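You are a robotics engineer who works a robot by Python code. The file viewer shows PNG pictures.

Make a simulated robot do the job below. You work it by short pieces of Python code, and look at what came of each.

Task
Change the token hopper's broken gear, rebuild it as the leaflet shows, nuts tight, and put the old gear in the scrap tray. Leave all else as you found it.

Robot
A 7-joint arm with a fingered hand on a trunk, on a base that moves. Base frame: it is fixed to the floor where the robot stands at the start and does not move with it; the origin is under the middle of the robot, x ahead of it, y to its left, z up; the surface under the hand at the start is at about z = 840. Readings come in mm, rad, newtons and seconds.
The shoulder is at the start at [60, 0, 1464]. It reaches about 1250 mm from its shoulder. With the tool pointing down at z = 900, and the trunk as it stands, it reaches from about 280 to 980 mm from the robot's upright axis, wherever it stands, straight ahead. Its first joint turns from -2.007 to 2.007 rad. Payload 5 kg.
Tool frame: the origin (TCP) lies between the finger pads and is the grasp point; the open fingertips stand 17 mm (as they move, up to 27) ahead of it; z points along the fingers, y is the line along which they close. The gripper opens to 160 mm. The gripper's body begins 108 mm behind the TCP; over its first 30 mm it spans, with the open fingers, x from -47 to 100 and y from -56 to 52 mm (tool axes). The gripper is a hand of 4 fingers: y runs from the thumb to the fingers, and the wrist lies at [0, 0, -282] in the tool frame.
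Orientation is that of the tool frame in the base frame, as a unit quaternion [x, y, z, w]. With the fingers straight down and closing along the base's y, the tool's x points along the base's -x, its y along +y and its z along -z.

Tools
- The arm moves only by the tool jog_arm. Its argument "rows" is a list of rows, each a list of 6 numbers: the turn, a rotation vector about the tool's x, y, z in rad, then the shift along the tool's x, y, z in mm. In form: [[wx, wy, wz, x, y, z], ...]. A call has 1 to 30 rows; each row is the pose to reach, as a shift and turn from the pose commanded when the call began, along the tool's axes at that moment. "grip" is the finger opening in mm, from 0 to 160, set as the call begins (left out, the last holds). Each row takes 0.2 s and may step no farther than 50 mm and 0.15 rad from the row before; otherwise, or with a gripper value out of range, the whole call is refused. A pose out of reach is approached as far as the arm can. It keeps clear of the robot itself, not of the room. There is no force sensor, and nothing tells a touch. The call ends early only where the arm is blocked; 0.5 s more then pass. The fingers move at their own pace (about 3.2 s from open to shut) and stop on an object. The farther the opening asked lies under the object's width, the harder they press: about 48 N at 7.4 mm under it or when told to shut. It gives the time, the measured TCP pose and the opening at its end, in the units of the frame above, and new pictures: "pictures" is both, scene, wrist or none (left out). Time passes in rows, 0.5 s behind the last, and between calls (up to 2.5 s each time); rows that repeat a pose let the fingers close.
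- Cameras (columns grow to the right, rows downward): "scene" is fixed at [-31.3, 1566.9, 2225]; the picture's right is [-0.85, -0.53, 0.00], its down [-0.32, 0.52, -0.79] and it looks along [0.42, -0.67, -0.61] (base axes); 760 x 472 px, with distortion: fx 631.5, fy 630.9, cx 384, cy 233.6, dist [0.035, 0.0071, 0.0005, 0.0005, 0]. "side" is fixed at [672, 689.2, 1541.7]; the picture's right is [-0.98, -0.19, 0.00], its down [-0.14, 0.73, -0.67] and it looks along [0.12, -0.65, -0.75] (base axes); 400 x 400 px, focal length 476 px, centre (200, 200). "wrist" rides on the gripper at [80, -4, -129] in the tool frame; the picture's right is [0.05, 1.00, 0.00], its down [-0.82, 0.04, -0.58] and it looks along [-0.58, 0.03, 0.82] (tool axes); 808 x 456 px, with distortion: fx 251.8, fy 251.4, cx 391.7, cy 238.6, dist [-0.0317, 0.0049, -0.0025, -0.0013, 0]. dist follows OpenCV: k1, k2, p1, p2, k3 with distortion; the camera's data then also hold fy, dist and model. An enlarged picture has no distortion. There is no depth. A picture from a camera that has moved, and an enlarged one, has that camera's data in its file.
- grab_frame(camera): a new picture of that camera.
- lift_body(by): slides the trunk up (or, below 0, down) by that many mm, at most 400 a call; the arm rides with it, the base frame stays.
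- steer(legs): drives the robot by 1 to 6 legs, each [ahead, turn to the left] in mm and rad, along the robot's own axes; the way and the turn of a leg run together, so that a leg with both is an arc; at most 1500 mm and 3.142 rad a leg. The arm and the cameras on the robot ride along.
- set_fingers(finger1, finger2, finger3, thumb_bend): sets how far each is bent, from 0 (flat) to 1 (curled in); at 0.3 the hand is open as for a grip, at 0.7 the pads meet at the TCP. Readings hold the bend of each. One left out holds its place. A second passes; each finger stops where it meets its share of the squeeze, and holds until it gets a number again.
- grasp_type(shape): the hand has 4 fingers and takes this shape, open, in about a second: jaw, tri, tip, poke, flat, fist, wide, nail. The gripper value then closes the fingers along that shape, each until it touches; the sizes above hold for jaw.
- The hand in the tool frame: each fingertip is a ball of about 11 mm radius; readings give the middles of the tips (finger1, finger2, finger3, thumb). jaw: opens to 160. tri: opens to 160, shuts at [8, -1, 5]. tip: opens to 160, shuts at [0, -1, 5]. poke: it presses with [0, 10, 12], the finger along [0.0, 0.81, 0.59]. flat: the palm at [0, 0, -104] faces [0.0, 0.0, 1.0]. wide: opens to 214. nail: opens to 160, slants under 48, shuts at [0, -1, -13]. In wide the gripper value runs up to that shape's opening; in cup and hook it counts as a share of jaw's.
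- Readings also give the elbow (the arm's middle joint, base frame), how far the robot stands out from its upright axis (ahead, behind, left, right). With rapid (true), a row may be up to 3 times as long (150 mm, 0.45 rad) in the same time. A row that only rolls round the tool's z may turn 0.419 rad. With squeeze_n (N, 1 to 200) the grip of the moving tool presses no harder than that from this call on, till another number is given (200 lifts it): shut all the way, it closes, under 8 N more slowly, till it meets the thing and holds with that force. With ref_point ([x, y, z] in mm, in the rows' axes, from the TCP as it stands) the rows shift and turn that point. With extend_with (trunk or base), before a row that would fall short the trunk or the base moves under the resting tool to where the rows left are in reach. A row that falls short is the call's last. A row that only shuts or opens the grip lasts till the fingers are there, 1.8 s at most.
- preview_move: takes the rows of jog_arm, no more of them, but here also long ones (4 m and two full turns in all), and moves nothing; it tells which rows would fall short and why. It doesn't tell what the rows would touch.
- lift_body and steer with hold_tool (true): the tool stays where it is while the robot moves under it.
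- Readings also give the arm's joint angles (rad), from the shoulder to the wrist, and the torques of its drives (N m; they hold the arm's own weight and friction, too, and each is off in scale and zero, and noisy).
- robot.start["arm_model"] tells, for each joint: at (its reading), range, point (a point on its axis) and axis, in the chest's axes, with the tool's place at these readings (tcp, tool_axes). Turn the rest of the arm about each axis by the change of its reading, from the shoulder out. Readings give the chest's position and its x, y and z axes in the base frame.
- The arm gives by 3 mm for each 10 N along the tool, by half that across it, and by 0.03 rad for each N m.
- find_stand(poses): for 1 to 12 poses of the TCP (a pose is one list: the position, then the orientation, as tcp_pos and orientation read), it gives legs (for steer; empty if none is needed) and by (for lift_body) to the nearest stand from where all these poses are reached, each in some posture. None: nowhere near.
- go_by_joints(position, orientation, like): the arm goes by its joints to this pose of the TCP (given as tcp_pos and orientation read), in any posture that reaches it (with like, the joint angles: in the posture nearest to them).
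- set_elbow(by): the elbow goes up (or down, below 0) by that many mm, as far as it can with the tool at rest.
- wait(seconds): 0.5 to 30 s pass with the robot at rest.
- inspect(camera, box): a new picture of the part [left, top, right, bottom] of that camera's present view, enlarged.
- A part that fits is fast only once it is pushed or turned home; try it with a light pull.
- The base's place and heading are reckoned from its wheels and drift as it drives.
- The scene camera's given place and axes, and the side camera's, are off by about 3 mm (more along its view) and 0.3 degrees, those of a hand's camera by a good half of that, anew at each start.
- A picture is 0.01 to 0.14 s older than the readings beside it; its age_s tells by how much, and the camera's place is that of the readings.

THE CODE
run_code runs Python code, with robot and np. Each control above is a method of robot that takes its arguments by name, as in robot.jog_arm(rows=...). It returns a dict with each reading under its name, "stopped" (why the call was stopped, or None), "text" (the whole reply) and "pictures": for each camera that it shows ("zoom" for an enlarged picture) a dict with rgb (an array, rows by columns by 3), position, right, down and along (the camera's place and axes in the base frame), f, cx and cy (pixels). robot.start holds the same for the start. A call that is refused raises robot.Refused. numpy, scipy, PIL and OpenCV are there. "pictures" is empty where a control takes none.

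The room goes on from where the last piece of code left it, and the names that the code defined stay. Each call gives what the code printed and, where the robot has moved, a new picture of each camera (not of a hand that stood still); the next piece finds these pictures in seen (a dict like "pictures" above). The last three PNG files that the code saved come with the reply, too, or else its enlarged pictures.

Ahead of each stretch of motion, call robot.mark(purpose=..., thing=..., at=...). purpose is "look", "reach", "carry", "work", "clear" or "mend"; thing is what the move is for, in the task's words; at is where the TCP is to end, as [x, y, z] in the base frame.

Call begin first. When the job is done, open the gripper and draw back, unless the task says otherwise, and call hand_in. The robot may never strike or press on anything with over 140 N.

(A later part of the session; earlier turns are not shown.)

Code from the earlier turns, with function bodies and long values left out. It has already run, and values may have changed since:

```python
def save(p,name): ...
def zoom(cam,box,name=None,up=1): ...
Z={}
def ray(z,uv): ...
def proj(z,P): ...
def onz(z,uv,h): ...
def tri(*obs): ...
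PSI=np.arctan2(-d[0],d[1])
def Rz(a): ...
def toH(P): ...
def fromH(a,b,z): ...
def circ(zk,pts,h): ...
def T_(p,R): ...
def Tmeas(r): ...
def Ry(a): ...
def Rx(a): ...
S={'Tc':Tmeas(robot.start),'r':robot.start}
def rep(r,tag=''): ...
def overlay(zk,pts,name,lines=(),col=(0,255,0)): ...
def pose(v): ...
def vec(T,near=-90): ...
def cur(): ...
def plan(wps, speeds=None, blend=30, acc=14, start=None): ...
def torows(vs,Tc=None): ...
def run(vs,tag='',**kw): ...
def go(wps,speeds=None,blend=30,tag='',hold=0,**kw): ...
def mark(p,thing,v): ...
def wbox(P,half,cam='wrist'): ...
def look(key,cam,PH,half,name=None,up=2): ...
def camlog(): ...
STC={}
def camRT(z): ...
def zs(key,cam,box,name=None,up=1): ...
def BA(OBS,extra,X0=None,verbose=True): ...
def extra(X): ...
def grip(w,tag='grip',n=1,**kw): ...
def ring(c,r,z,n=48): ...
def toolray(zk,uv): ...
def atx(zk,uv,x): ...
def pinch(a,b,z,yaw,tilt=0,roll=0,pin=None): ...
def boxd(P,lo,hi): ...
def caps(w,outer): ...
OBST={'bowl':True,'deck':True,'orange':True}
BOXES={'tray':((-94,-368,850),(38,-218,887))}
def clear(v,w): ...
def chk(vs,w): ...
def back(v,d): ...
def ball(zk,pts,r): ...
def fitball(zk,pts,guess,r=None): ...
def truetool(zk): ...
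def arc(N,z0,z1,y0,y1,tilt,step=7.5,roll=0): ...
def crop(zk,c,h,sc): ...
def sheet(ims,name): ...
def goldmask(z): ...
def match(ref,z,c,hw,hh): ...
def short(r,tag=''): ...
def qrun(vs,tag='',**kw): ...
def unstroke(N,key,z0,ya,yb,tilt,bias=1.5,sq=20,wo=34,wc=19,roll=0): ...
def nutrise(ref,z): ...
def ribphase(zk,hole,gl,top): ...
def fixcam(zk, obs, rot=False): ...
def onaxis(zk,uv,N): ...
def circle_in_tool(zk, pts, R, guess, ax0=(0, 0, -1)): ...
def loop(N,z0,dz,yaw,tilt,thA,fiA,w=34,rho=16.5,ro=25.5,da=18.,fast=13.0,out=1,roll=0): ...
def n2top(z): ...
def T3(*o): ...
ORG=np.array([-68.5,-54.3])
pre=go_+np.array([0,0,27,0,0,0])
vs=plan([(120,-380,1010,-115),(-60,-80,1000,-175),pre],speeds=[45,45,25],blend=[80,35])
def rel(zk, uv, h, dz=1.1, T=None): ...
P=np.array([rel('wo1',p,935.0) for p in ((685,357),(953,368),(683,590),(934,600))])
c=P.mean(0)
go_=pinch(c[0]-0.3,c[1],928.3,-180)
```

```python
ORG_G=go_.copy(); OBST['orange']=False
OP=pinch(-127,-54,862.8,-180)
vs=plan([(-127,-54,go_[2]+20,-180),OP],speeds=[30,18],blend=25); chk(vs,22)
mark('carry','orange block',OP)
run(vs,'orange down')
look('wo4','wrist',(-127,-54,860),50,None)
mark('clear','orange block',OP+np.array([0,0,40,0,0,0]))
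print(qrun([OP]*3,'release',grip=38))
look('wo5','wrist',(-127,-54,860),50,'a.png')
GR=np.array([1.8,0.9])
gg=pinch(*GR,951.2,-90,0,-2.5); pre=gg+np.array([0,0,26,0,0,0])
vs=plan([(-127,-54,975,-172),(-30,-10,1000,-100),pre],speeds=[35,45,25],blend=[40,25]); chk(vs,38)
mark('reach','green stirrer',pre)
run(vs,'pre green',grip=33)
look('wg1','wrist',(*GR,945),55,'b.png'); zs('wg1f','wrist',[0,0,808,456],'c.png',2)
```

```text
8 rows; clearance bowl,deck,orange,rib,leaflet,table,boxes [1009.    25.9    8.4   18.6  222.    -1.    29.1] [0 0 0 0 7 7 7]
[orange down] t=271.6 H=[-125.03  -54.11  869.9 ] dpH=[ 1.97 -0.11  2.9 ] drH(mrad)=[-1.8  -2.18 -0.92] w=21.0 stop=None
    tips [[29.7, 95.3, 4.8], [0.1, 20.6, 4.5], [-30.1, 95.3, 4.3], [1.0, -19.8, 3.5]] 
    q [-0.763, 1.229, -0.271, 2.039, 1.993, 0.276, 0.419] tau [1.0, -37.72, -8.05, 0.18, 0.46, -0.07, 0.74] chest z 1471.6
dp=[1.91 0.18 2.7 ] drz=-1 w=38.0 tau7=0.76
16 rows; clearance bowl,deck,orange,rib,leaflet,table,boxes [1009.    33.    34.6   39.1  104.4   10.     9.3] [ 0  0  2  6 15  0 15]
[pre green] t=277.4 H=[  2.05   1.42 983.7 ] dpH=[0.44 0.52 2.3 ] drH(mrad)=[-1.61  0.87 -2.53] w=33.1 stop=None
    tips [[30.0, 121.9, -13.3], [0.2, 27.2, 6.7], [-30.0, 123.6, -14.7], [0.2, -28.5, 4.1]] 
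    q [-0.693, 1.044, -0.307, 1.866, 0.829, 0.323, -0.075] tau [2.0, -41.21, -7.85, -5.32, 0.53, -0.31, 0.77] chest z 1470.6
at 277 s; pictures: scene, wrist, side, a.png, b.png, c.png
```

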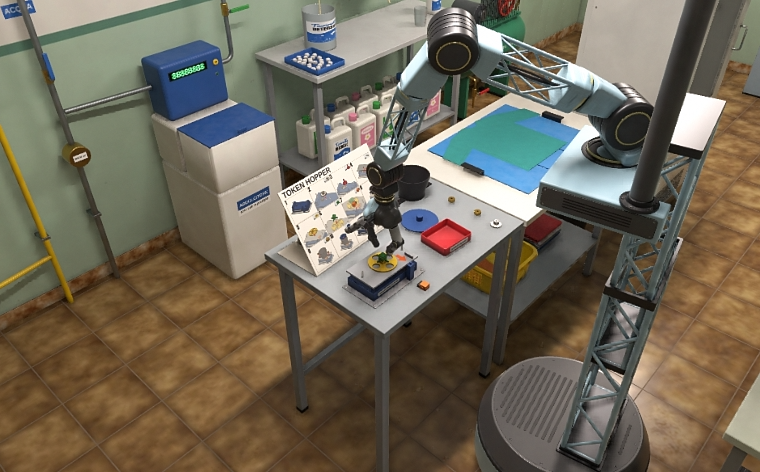

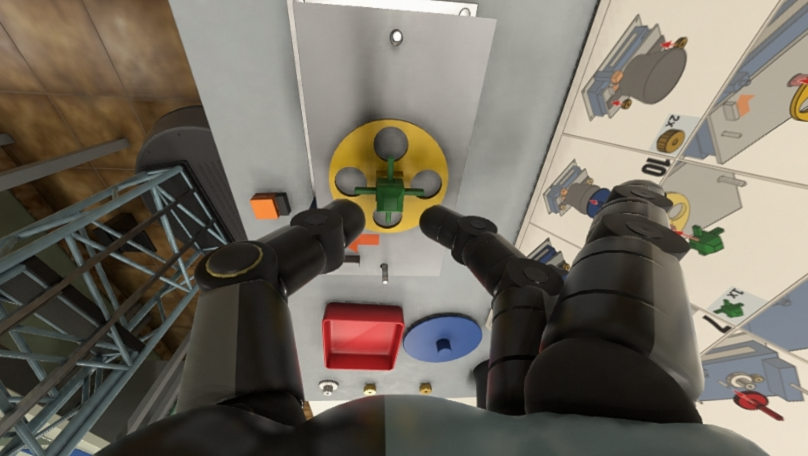

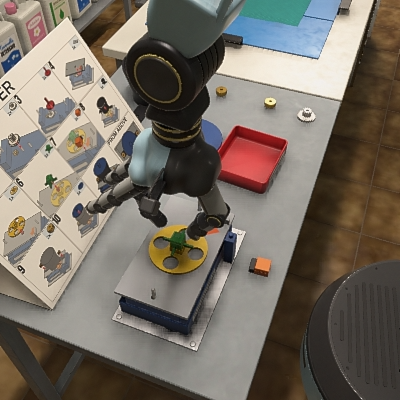

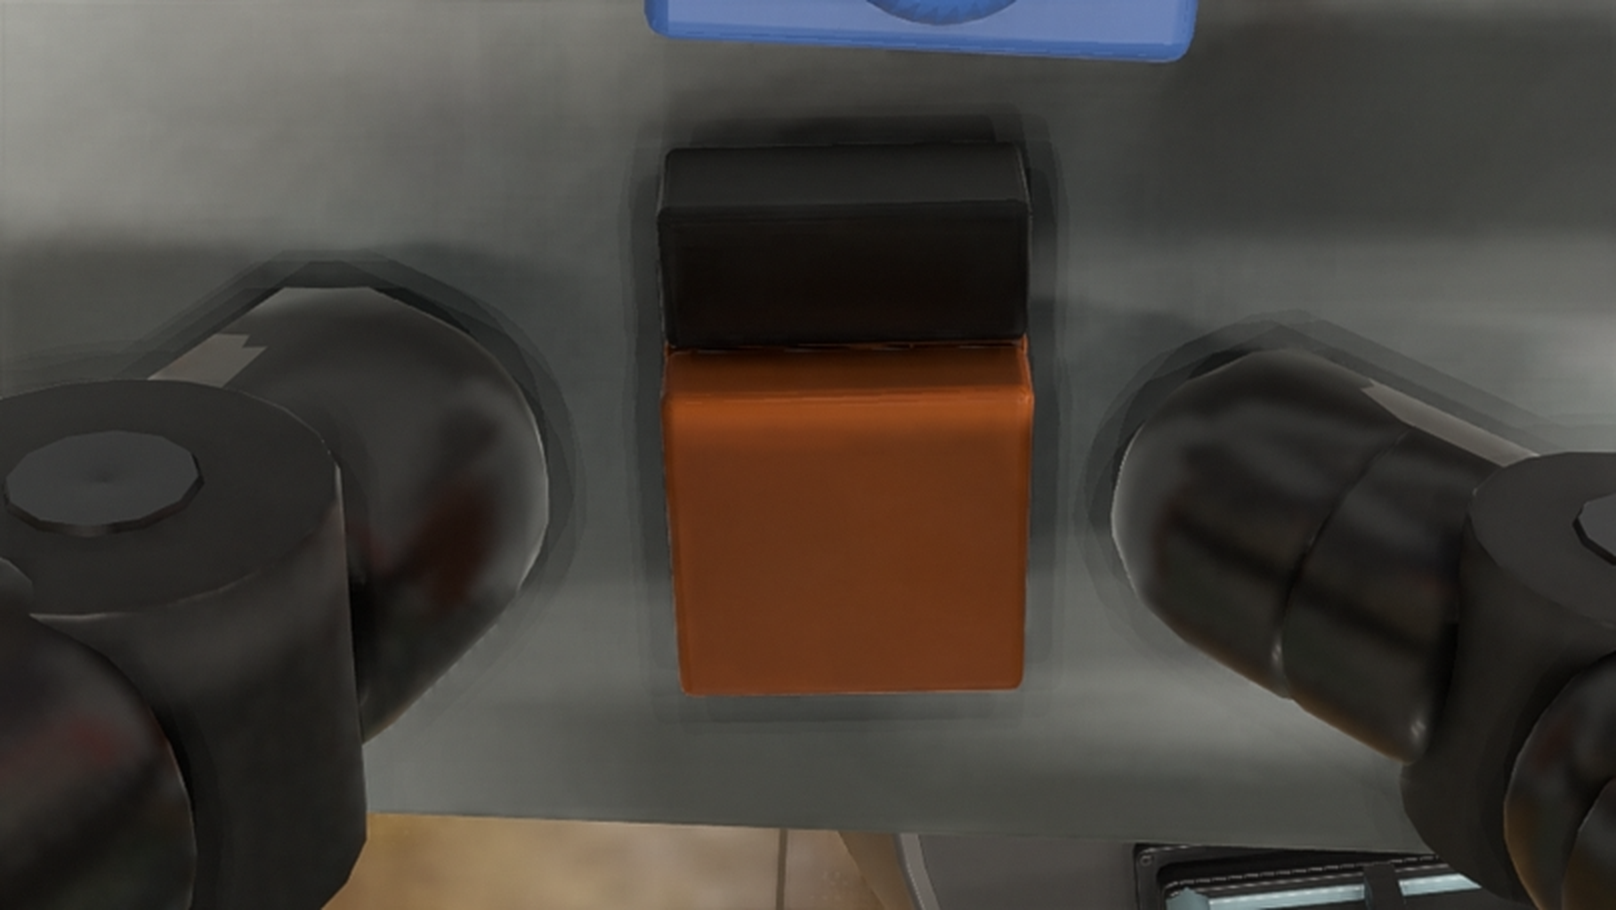

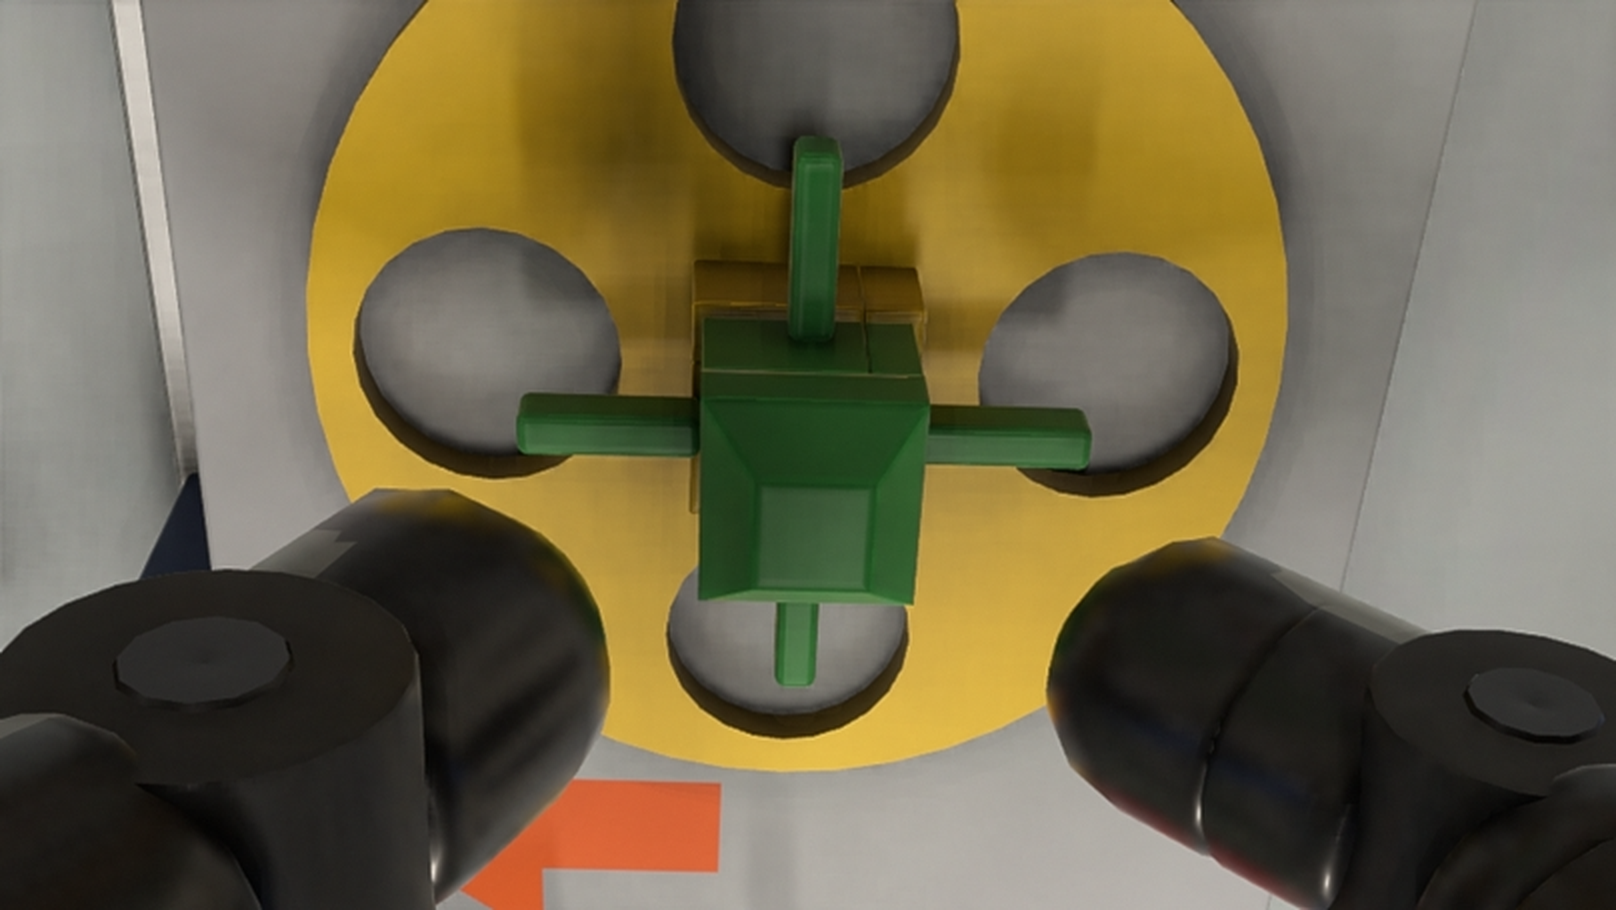

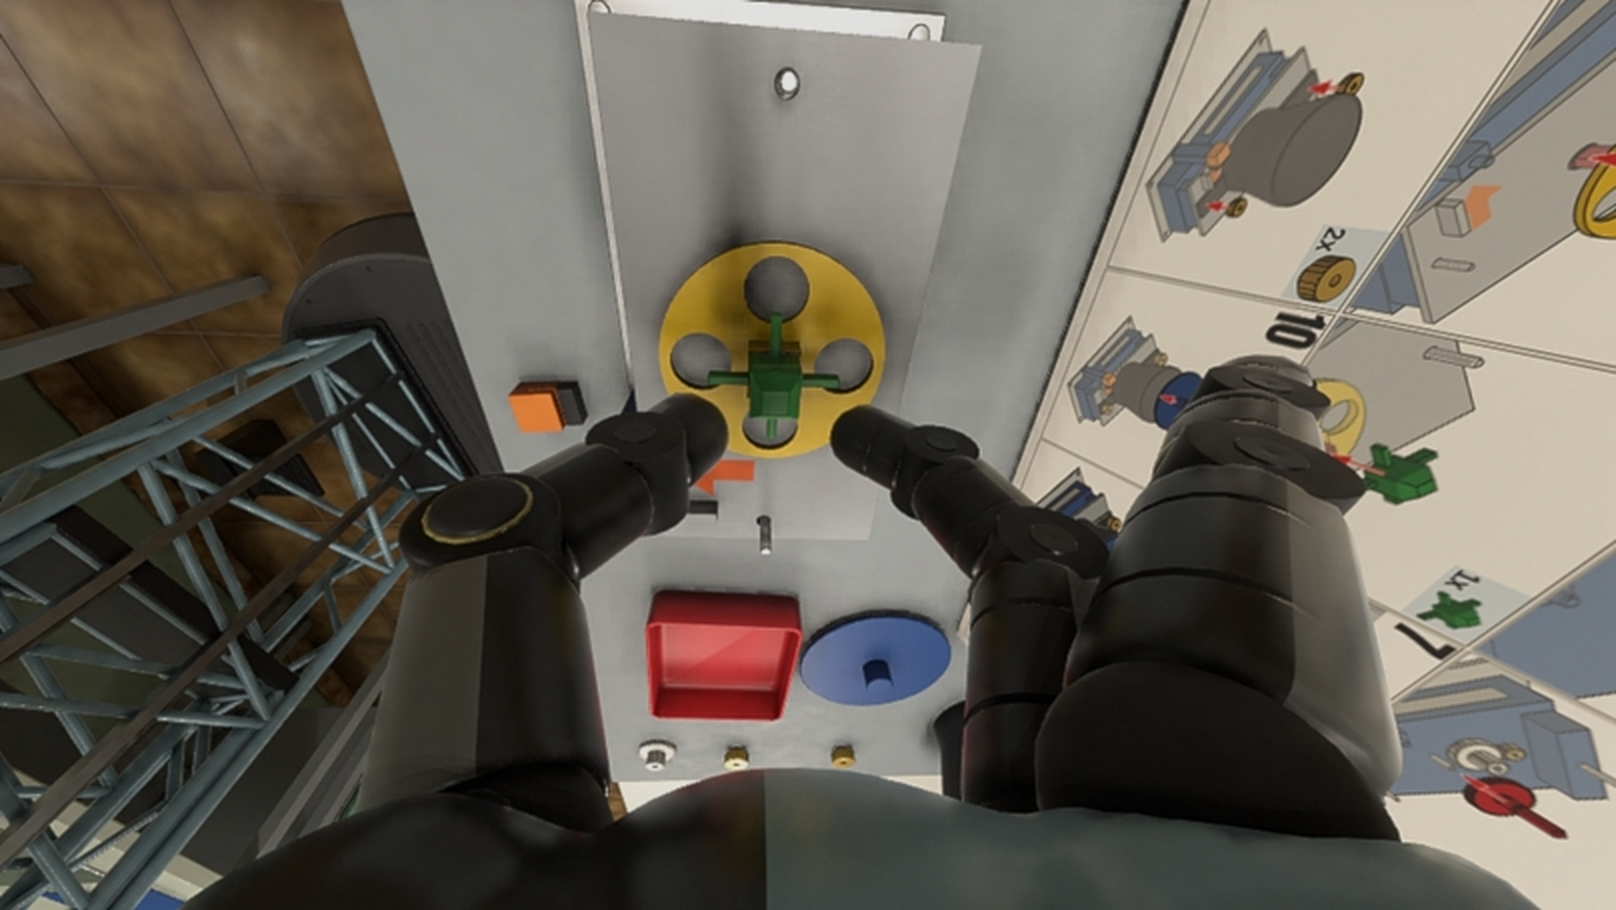

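```python
ST1=(1.85,92.9,939.4); ST2=(1.8,-91.0,939.5)
print(fixcam('wg1f',[(ST1,(788,80)),(ST2,(766,550)),('scrA',(919,36)),('gear',(655,766))])); tt=vec(truetool('wg1f')); print('true',tt,'cmd',cur())
dz=tt[2]-cur()[2]
P=np.array([rel('wg1',p,951.0,dz) for p in ((701,397),(929,403),(699,600),(914,604))]); print(P,P.mean(0))
A=np.array([rel('wg1',p,939.2,dz) for p in ((519,436),(1089,453),(817,155),(795,675))]); print(A, np.degrees(np.arctan2(*(A[1]-A[0])[[1,0]])),np.degrees(np.arctan2(*(A[2]-A[3])[[1,0]])))
c=P.mean(0)
gg=pinch(c[0],c[1],952.2-dz,-90,0,-2.5)
mark('reach','green stirrer',gg)
go([gg],speeds=12,tag='at green',grip=28)
look('wg2','wrist',(*GR,945),45,'a.png'); look('sg2','side',(*GR,945),33,'b.png',2.5)
grip(10,'pinch green',squeeze_n=40)
look('sg3','side',(*GR,945),33,'c.png',2.5)
```

```text
(array([ 0.07,  0.94,  0.01,  0.32,  0.24, -0.24]), np.float64(0.8382706396484991))
true [  1.84   0.06 983.57 -90.09  -0.1   -2.32] cmd [  1.62   0.9  981.4  -90.     0.    -2.5 ]
[[ -7.85  10.76 951.  ]
 [ 11.17  10.84 951.  ]
 [ -7.69  -8.42 951.  ]
 [ 11.39  -8.31 951.  ]] [  1.75   1.22 951.  ]
[[-24.04   1.32 939.2 ]
 [ 27.68   1.26 939.2 ]
 [  1.46  27.46 939.2 ]
 [  1.83 -23.06 939.2 ]] -0.07623530801234119 90.42911117128992
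[at green] t=278.4 H=[  2.16   0.83 956.3 ] dpH=[ 0.59 -0.39  2.08] drH(mrad)=[-1.87  3.69 -2.53] w=28.3 stop=None
    tips [[30.2, 124.9, -14.8], [0.4, 23.5, 5.6], [-30.3, 123.2, -12.9], [-0.3, -27.3, 4.7]] 
    q [-0.668, 1.089, -0.274, 1.841, 0.838, 0.29, -0.084] tau [1.65, -41.9, -7.68, -5.8, 0.45, -0.32, 0.74] chest z 1470.6
[pinch green] t=279.7 H=[  2.36   0.87 956.2 ] dpH=[ 0.79 -0.35  1.98] drH(mrad)=[-0.33  2.41 -2.5 ] w=20.5 stop=None
    tips [[30.0, 111.4, -5.0], [0.5, 11.3, 0.6], [-29.8, 110.4, -4.0], [0.2, -24.8, 5.6]] 
    q [-0.667, 1.089, -0.272, 1.841, 0.84, 0.288, -0.086] tau [1.26, -41.85, -7.66, -5.4, 0.46, -0.17, 0.74] chest z 1470.6
at 280 s; pictures: scene, wrist, side, a.png, b.png, c.png
```

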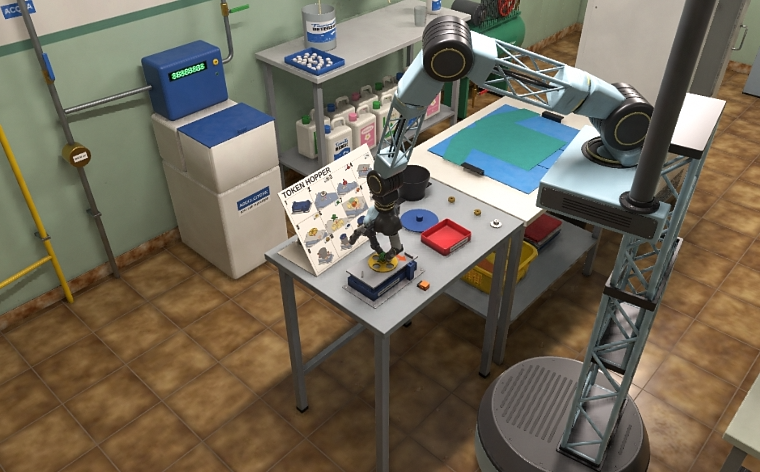

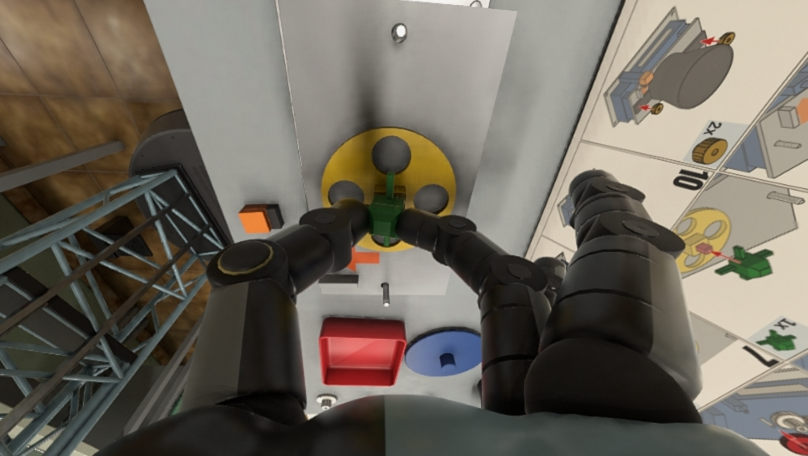

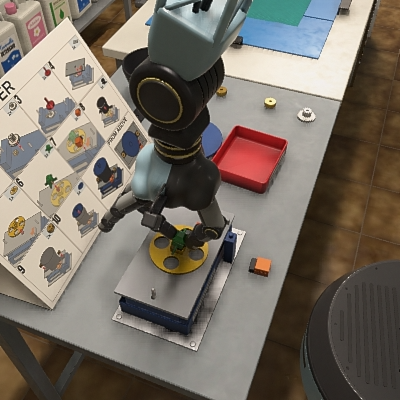

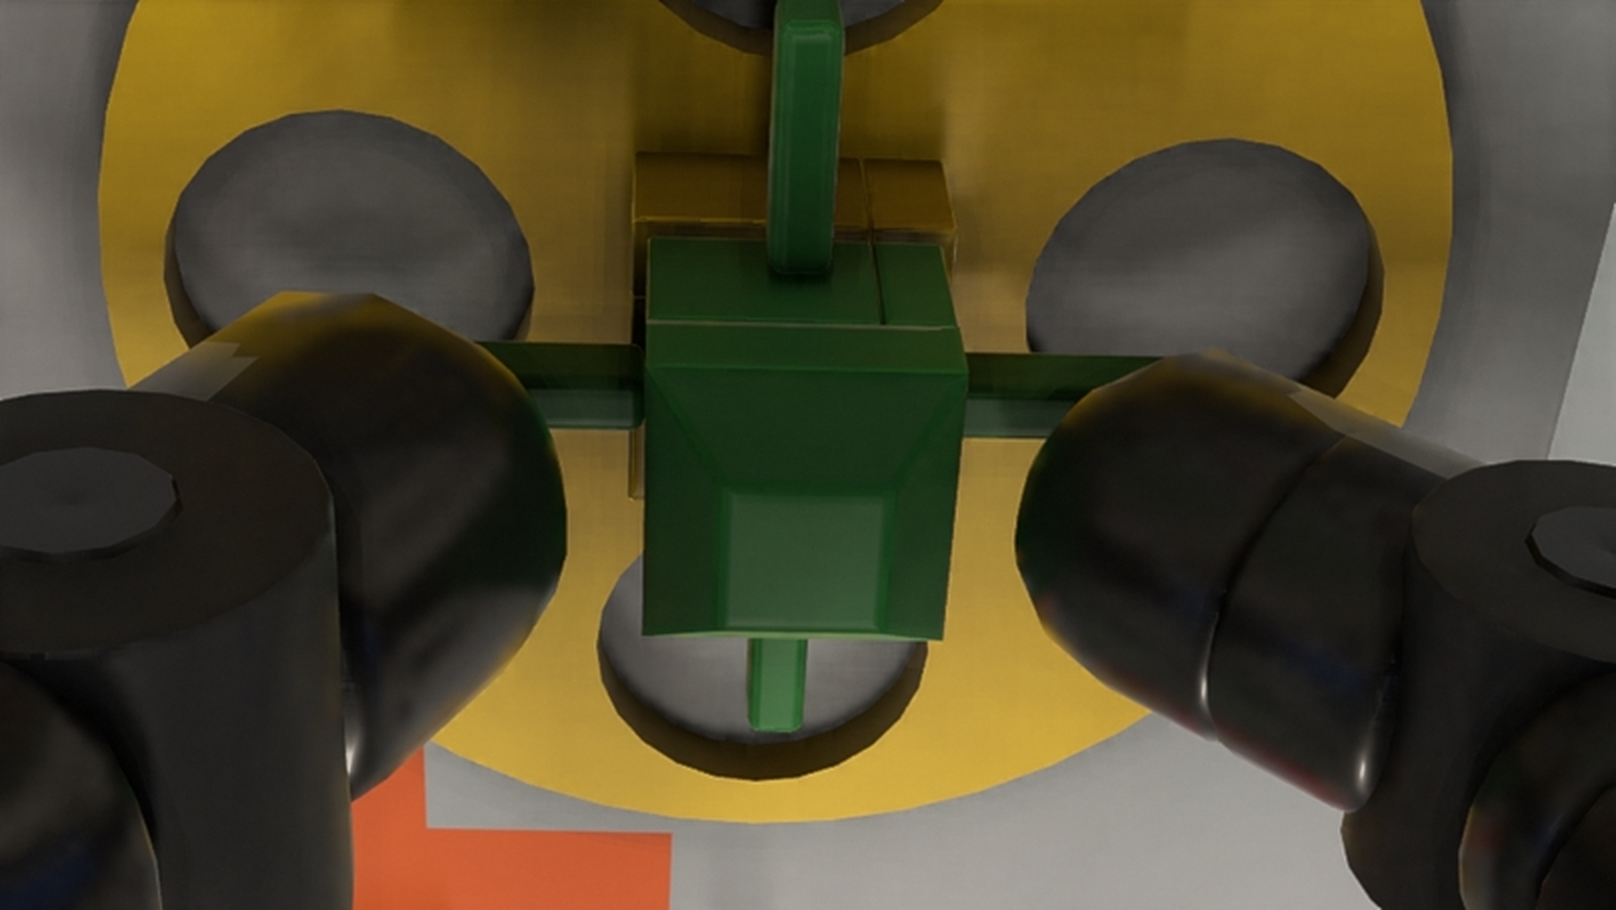

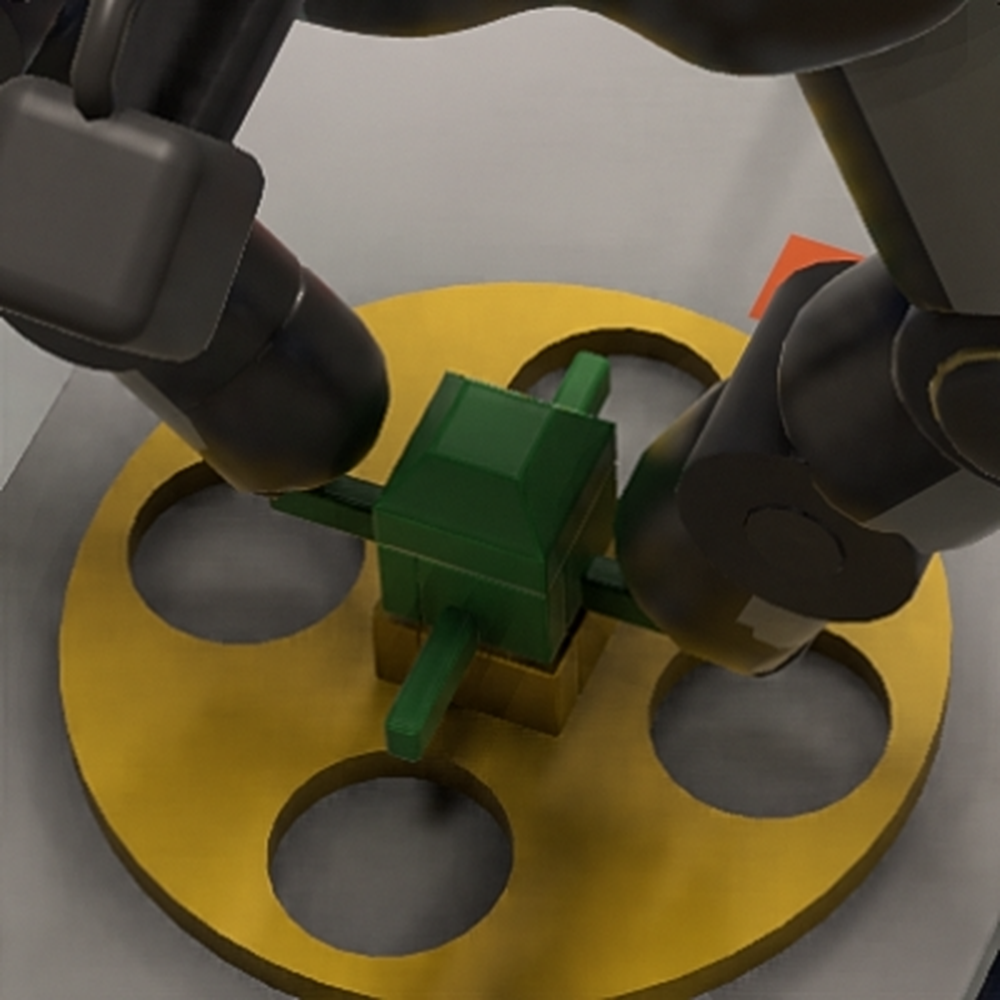

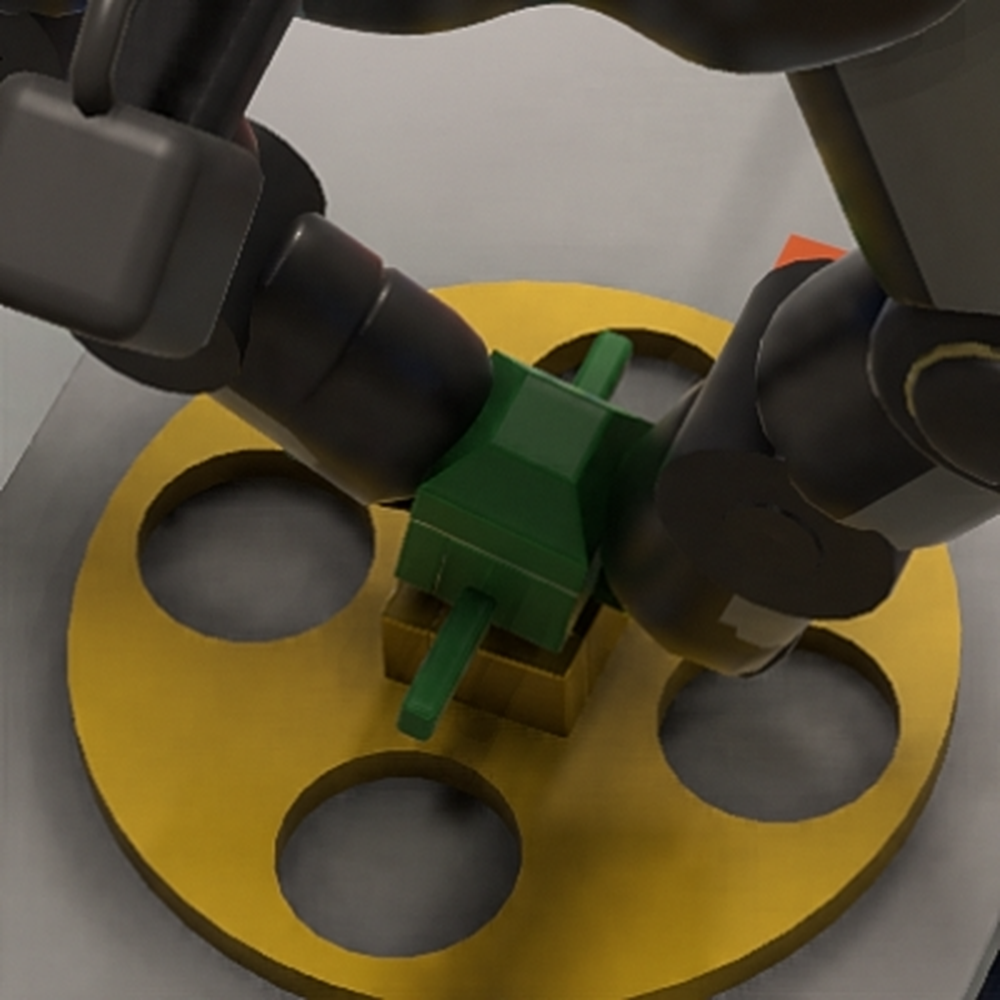

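```python
gg=np.array([1.5,1.2,955.6,-90,0,0])
mark('mend','green stirrer',gg)
c=cur()
print(qrun([c,c,(c+gg)/2,gg,gg],'reopen',grip=29)); print(S['r']['fingertips'])
look('sg2','side',(*GR,945),33,'a.png',2.5)
grip(12,'pinch green',squeeze_n=12)
look('sg3','side',(*GR,945),33,'b.png',2.5); look('wg3','wrist',(*GR,945),45,'c.png')
```

```text
dp=[0.87 0.18 1.3 ] drz=-2 w=29.0 tau7=0.78
[[30.0, 101.8, 1.6], [0.1, 14.4, 0.8], [-30.3, 103.5, 1.1], [0.3, -29.0, 4.5]]
[pinch green] t=284.3 H=[  2.64   1.53 957.  ] dpH=[1.14 0.33 1.4 ] drH(mrad)=[ 1.01  4.36 -4.03] w=17.6 stop=None
    tips [[30.1, 111.9, -5.1], [-0.9, 14.6, 4.8], [-29.7, 111.1, -3.9], [-0.5, -20.7, 3.1]] 
    q [-0.665, 1.096, -0.288, 1.817, 0.822, 0.356, -0.073] tau [1.32, -42.22, -8.08, -5.91, 0.48, -0.15, 0.72] chest z 1470.6
at 284 s; pictures: scene, wrist, side, a.png, b.png, c.png
```

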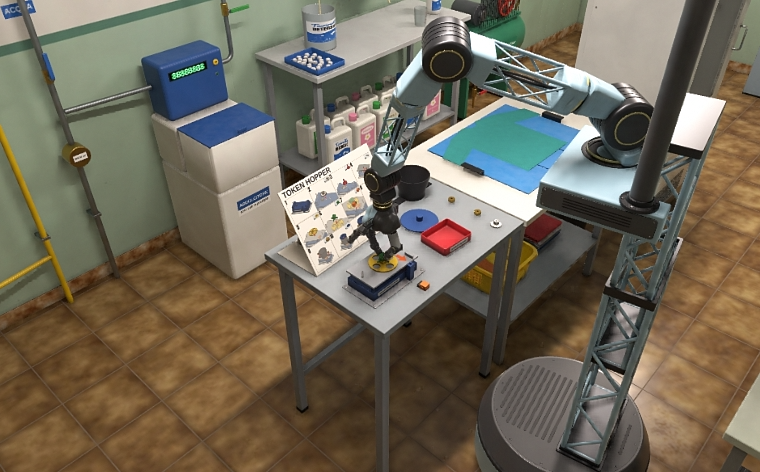

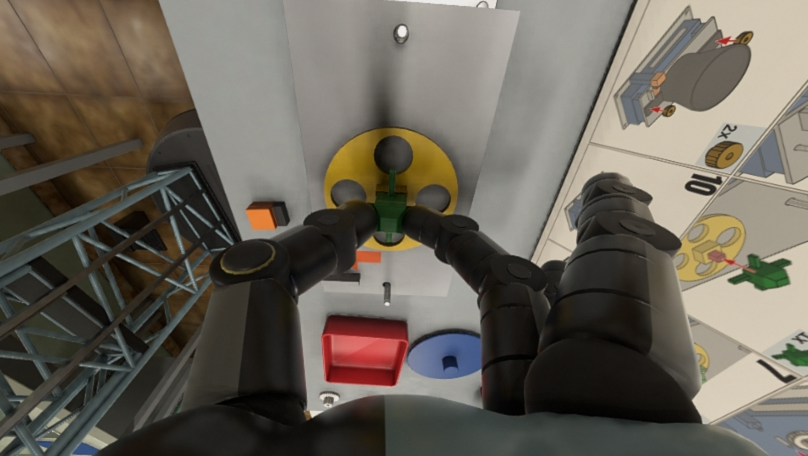

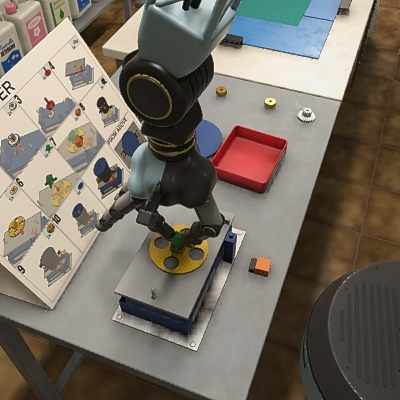

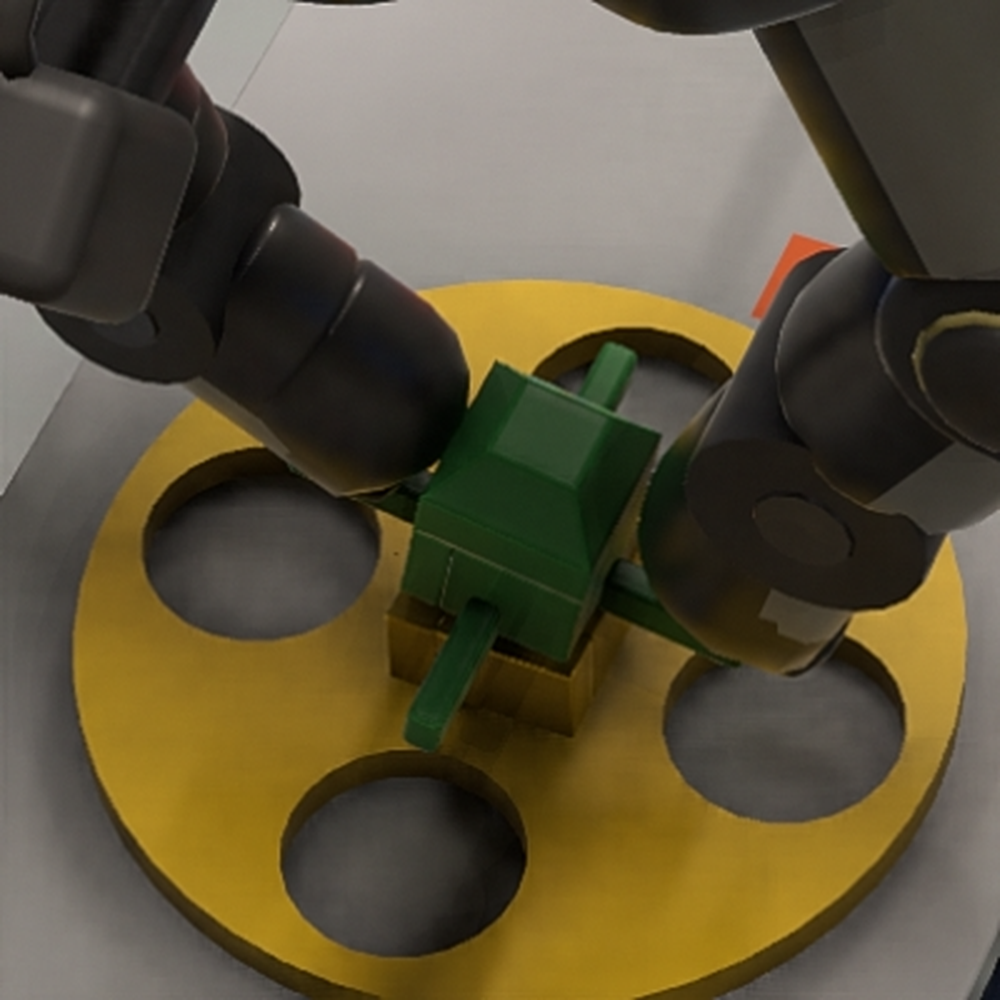

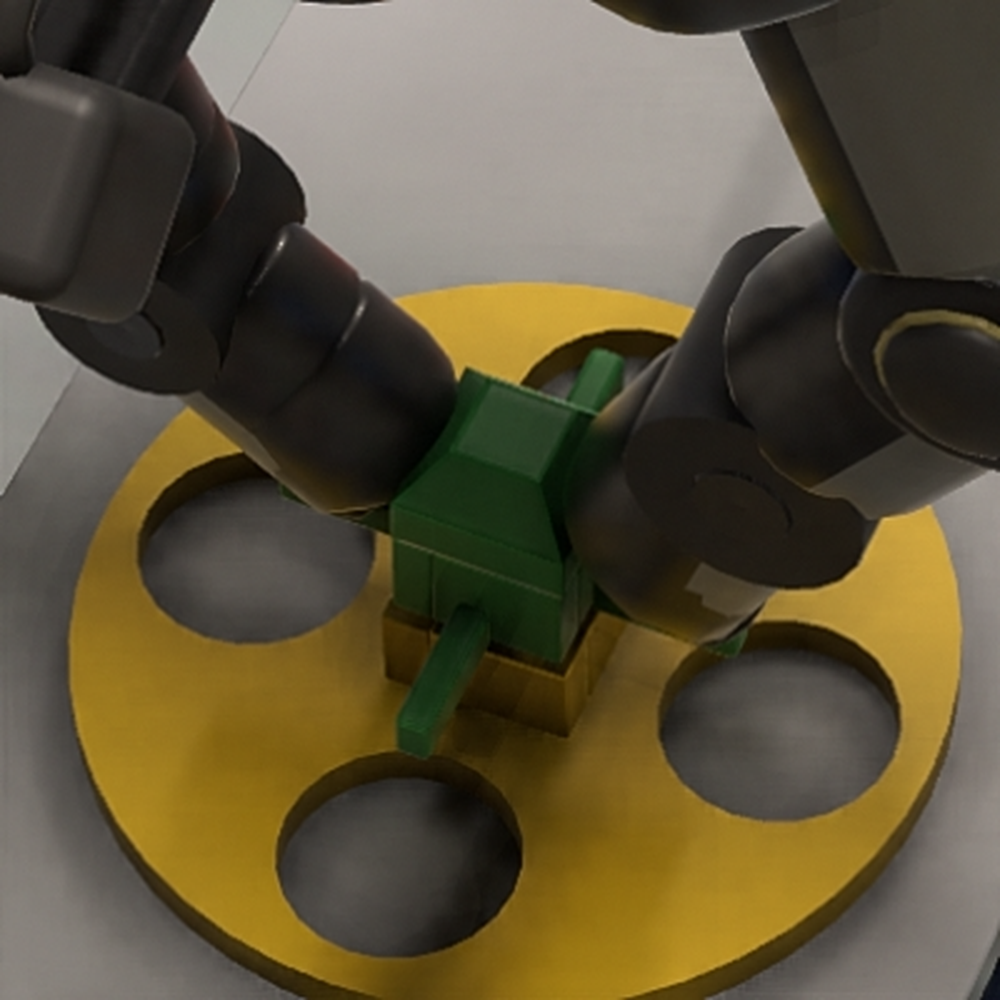

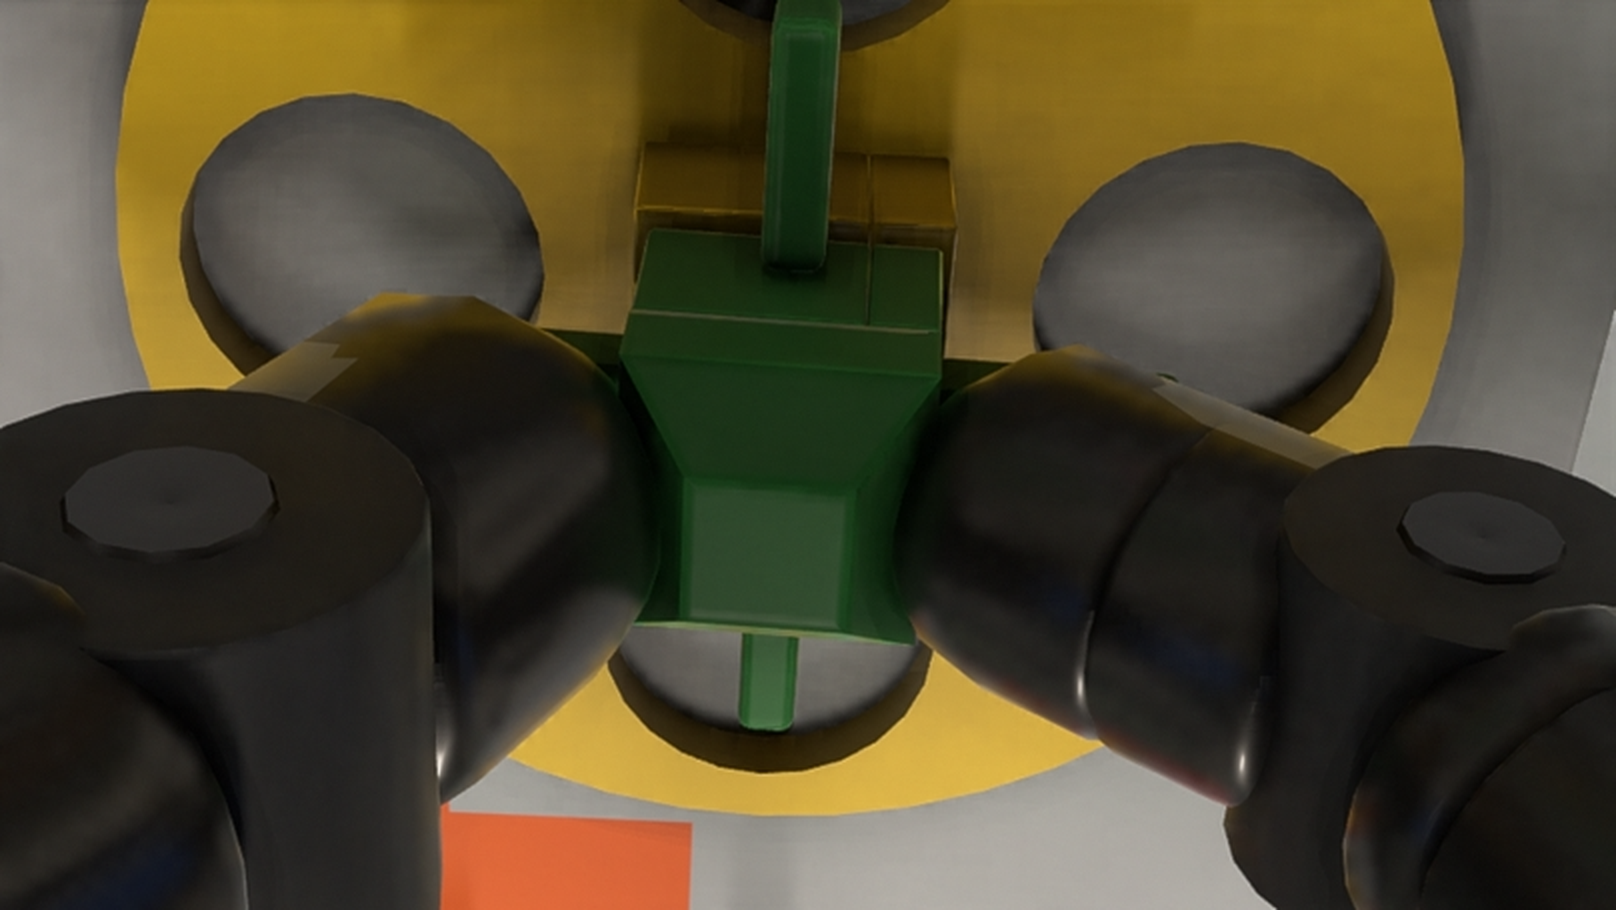

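```python
mark('carry','green stirrer',gg+np.array([0,0,24,0,0,0]))
go([gg+np.array([0,0,24,0,0,0])],speeds=6,tag='green up')
look('wg4','wrist',(*GR,960),45,'a.png'); look('sg4','scene',(*GR,950),16,'b.png'); look('sg5','side',(*GR,950),33,'c.png',2.5)
```

```text
[green up] t=285.7 H=[  1.45   0.29 980.6 ] dpH=[-0.05 -0.91  1.  ] drH(mrad)=[ 2.55  3.08 -4.03] w=17.6 stop=None
    tips [[30.4, 99.4, 3.7], [-0.9, 14.6, 4.8], [-30.5, 98.1, 3.4], [-0.5, -20.7, 3.1]] 
    q [-0.679, 1.054, -0.307, 1.841, 0.805, 0.377, -0.058] tau [1.28, -41.16, -8.34, -6.19, 0.34, -0.08, 0.79] chest z 1470.6
at 286 s; pictures: scene, wrist, side, a.png, b.png, c.png
```

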